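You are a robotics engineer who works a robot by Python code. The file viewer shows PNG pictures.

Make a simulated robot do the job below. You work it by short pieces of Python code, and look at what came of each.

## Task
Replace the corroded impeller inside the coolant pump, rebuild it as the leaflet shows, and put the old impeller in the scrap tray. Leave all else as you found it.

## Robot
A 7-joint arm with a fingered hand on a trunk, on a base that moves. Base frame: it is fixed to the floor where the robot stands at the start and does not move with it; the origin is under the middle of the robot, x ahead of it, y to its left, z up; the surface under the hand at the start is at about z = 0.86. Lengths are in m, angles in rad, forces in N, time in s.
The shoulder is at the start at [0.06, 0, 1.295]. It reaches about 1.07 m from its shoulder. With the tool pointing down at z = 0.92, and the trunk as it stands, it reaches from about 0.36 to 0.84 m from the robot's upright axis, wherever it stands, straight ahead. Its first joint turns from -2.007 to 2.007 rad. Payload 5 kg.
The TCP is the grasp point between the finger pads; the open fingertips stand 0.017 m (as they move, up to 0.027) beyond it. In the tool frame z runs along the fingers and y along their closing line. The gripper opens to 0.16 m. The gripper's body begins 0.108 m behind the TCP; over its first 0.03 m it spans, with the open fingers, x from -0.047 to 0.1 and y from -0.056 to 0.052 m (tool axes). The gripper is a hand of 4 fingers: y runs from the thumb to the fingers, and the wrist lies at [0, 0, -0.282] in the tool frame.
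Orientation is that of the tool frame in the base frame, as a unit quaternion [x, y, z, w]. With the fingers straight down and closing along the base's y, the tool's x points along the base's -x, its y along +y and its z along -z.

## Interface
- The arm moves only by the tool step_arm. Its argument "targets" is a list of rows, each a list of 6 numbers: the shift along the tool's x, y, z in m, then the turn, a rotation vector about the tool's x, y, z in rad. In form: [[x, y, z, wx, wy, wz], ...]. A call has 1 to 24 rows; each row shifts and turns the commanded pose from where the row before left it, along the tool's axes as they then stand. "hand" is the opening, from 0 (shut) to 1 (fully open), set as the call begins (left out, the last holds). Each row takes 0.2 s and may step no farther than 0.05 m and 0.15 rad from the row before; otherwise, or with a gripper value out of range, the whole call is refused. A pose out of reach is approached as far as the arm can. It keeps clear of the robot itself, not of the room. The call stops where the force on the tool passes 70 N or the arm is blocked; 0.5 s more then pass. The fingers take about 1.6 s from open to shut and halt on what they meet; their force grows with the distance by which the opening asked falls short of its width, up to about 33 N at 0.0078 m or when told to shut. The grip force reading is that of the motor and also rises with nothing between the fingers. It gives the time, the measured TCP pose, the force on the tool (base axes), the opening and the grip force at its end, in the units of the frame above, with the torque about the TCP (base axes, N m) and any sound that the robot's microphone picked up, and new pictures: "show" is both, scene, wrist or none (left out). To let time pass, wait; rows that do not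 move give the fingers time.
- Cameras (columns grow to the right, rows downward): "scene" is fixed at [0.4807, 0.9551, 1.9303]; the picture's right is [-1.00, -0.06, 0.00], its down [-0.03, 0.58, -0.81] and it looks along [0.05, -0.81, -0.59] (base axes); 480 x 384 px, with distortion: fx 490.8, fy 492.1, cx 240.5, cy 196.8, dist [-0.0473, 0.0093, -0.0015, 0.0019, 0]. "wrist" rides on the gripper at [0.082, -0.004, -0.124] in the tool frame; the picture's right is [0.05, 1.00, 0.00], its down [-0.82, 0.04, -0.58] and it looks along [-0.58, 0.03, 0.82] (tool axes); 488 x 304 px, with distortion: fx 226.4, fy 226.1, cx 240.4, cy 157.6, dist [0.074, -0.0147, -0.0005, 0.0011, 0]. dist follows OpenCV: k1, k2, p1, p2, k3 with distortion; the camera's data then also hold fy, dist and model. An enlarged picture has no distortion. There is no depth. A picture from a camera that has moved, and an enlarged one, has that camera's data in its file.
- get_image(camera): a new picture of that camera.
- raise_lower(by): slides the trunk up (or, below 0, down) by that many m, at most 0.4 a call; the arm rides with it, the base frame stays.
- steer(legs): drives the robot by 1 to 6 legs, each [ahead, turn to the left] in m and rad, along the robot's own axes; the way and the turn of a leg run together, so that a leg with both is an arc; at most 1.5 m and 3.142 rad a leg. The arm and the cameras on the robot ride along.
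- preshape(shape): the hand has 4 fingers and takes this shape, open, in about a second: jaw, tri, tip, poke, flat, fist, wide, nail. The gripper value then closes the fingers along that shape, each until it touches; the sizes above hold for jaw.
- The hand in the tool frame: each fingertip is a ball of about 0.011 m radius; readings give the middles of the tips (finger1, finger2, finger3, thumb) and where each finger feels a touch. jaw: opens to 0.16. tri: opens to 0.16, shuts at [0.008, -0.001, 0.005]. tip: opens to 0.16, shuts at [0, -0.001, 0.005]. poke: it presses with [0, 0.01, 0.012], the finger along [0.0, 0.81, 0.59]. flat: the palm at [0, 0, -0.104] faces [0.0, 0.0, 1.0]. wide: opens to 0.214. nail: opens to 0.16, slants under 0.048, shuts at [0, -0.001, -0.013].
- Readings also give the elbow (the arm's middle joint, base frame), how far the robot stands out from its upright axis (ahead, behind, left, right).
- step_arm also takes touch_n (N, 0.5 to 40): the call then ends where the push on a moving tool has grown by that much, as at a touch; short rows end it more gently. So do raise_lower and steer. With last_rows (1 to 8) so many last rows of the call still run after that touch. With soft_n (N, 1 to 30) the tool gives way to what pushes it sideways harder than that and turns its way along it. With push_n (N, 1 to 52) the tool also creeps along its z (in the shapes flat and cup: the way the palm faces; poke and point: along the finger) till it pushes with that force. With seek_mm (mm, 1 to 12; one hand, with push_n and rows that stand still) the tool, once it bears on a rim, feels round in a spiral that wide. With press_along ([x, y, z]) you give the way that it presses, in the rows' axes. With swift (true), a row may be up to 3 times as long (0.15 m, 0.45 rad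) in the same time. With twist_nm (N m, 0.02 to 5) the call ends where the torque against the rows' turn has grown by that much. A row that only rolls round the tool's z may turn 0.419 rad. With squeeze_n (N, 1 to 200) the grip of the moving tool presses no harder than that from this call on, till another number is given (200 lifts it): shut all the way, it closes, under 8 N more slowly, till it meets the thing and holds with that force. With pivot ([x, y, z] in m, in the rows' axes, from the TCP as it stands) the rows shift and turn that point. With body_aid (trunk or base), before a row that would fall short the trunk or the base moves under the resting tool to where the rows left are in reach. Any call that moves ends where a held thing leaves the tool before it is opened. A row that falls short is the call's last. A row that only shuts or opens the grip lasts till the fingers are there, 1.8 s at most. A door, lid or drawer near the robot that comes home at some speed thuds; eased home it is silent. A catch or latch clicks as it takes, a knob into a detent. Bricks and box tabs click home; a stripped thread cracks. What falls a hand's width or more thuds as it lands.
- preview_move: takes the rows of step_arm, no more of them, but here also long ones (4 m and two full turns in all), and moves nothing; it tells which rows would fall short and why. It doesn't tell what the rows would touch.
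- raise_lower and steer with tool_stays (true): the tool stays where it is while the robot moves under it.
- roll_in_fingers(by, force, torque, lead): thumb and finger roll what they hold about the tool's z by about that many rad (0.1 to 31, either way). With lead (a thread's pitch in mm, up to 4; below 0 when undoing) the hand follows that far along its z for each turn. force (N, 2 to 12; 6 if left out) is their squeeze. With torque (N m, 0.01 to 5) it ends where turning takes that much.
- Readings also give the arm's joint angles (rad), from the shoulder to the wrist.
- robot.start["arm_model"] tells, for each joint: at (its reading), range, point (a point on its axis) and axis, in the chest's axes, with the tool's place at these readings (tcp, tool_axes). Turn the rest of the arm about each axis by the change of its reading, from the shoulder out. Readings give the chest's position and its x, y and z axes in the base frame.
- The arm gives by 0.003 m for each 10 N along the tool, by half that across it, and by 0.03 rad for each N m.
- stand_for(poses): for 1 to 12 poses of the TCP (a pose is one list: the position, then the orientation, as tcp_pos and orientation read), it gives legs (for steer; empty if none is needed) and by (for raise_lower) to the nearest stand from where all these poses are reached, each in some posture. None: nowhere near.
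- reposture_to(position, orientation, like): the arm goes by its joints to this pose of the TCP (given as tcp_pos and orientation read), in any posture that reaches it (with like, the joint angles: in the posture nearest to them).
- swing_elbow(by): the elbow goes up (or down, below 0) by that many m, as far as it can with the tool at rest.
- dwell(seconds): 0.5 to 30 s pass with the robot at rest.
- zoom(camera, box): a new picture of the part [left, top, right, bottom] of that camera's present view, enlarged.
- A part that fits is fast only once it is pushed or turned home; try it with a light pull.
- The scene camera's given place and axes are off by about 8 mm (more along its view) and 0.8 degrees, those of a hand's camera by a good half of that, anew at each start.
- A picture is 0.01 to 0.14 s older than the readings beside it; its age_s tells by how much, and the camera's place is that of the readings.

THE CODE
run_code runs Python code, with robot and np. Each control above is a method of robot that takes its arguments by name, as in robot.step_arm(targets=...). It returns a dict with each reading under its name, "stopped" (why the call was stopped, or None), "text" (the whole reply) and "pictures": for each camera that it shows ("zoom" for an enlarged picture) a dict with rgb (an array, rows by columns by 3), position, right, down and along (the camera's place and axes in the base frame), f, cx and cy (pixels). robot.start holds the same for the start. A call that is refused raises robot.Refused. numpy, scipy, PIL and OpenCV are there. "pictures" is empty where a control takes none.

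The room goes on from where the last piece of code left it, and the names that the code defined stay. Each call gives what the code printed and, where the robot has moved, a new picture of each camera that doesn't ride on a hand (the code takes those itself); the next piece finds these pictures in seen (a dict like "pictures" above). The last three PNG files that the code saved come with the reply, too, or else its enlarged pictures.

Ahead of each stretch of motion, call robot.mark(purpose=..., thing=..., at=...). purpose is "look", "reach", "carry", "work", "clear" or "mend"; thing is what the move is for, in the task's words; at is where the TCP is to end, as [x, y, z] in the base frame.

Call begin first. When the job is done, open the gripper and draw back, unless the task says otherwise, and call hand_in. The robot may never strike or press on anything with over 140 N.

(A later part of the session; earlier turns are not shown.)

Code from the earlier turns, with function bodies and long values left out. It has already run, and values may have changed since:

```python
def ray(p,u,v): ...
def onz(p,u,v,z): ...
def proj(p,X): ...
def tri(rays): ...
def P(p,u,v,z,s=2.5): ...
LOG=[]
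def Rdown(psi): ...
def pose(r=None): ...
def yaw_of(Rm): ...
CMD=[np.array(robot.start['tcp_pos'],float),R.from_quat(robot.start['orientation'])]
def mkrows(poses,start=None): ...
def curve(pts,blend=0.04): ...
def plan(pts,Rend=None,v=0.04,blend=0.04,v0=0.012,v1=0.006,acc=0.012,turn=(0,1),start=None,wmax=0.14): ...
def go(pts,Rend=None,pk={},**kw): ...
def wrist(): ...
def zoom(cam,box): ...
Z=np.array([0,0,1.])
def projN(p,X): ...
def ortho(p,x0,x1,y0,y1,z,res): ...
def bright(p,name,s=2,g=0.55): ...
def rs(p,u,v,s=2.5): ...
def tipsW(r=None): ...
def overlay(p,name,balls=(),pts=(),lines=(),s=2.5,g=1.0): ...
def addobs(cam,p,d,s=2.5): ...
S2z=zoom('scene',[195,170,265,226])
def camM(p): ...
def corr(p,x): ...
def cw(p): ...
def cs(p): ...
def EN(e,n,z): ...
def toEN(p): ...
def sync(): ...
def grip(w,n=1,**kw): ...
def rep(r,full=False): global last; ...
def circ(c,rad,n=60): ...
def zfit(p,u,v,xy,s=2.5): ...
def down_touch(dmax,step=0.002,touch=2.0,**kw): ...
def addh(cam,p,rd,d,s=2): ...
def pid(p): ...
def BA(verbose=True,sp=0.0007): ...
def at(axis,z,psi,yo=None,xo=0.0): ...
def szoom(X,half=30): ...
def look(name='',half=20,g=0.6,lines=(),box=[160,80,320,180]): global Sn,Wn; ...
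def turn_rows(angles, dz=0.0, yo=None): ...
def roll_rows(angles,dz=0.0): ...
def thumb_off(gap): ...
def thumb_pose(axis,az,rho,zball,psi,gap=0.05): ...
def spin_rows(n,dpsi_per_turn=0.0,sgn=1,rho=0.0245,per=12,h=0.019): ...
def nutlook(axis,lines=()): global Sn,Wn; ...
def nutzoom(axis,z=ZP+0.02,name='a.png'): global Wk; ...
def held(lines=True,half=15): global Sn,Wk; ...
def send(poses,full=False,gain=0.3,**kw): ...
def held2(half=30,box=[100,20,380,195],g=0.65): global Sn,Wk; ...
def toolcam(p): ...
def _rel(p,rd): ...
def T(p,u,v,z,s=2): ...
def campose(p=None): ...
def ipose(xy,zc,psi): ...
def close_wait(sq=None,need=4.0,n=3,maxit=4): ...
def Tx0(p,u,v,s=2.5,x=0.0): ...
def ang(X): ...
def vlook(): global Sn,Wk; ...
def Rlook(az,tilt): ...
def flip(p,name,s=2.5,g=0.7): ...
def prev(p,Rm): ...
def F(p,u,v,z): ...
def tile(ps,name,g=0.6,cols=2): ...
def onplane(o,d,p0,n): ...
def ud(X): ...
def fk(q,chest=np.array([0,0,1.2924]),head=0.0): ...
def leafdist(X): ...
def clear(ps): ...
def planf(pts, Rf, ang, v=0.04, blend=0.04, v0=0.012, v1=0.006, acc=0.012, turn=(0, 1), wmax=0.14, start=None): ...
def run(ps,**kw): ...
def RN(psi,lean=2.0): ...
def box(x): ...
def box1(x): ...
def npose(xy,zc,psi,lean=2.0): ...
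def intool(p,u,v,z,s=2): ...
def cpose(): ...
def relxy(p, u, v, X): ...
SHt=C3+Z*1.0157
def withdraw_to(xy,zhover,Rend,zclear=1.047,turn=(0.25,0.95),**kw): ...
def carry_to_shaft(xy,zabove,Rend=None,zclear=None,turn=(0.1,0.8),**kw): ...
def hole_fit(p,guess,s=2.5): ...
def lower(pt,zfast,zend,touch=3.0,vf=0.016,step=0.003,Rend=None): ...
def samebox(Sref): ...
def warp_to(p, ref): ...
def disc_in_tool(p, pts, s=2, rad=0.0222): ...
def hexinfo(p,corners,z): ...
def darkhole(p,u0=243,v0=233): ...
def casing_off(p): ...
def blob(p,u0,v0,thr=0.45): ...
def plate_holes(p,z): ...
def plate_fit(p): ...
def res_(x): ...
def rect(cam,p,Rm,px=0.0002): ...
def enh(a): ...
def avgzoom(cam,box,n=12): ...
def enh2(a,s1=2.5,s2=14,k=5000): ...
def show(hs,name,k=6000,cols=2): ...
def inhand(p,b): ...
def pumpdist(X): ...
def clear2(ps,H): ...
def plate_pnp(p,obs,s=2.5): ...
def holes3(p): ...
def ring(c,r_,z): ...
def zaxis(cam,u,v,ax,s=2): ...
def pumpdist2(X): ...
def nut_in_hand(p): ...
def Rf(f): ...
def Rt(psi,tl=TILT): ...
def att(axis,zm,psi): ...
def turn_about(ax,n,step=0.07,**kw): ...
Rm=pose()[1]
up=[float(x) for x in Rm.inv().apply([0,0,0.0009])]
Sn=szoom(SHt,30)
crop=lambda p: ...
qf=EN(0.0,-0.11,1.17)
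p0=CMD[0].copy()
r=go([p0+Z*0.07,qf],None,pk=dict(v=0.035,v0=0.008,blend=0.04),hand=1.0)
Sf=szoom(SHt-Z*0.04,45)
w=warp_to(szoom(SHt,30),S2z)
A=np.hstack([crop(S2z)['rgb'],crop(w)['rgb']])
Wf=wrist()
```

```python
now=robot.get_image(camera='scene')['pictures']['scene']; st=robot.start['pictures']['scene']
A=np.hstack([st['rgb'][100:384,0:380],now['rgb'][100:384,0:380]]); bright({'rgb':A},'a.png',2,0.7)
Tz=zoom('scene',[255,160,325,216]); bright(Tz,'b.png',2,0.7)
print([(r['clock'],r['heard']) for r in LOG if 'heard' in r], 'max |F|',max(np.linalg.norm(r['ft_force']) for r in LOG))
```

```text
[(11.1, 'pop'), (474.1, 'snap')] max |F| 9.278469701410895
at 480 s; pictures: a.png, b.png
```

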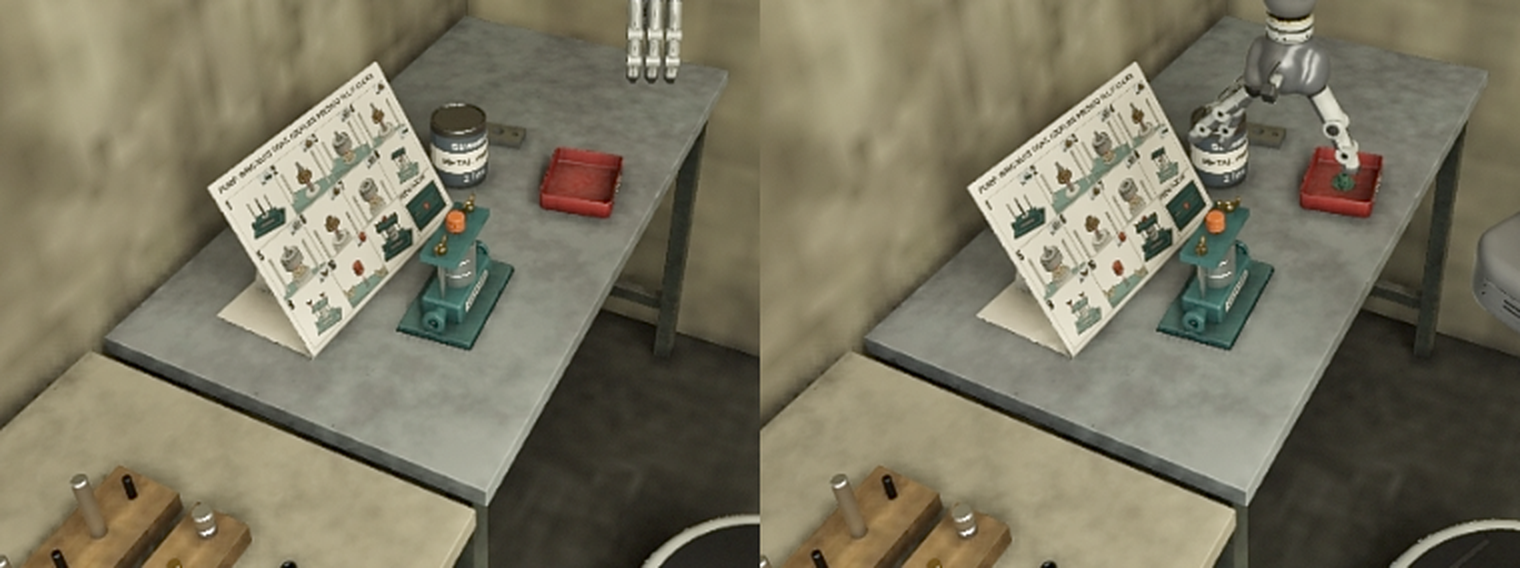

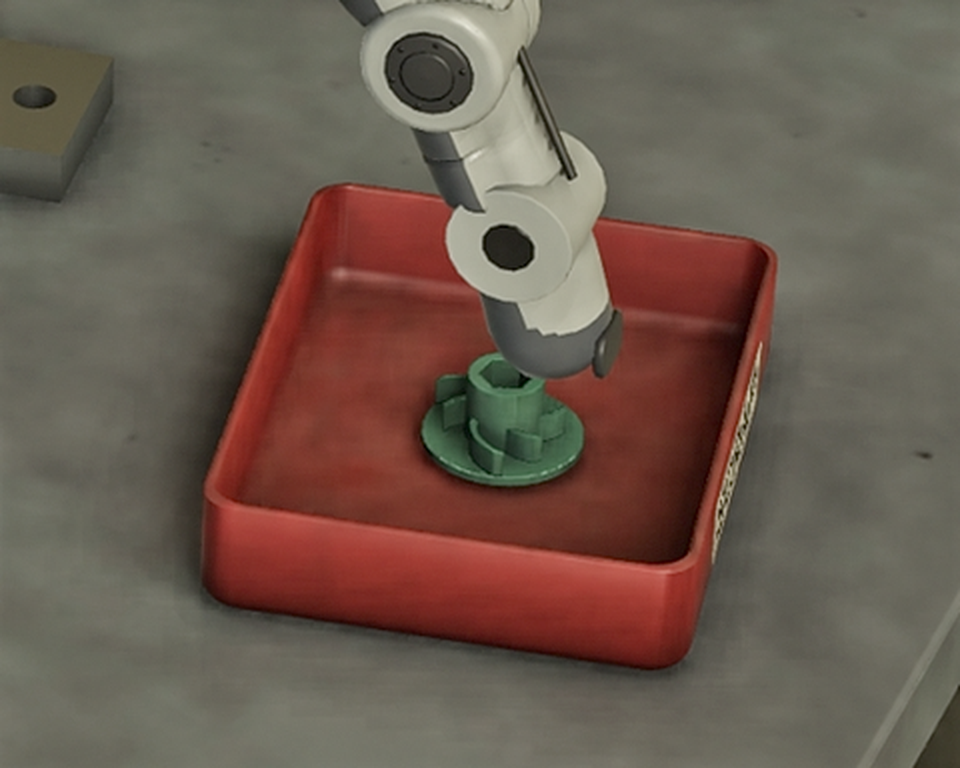

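Request:
hand_in()

```text
Handed in.
```

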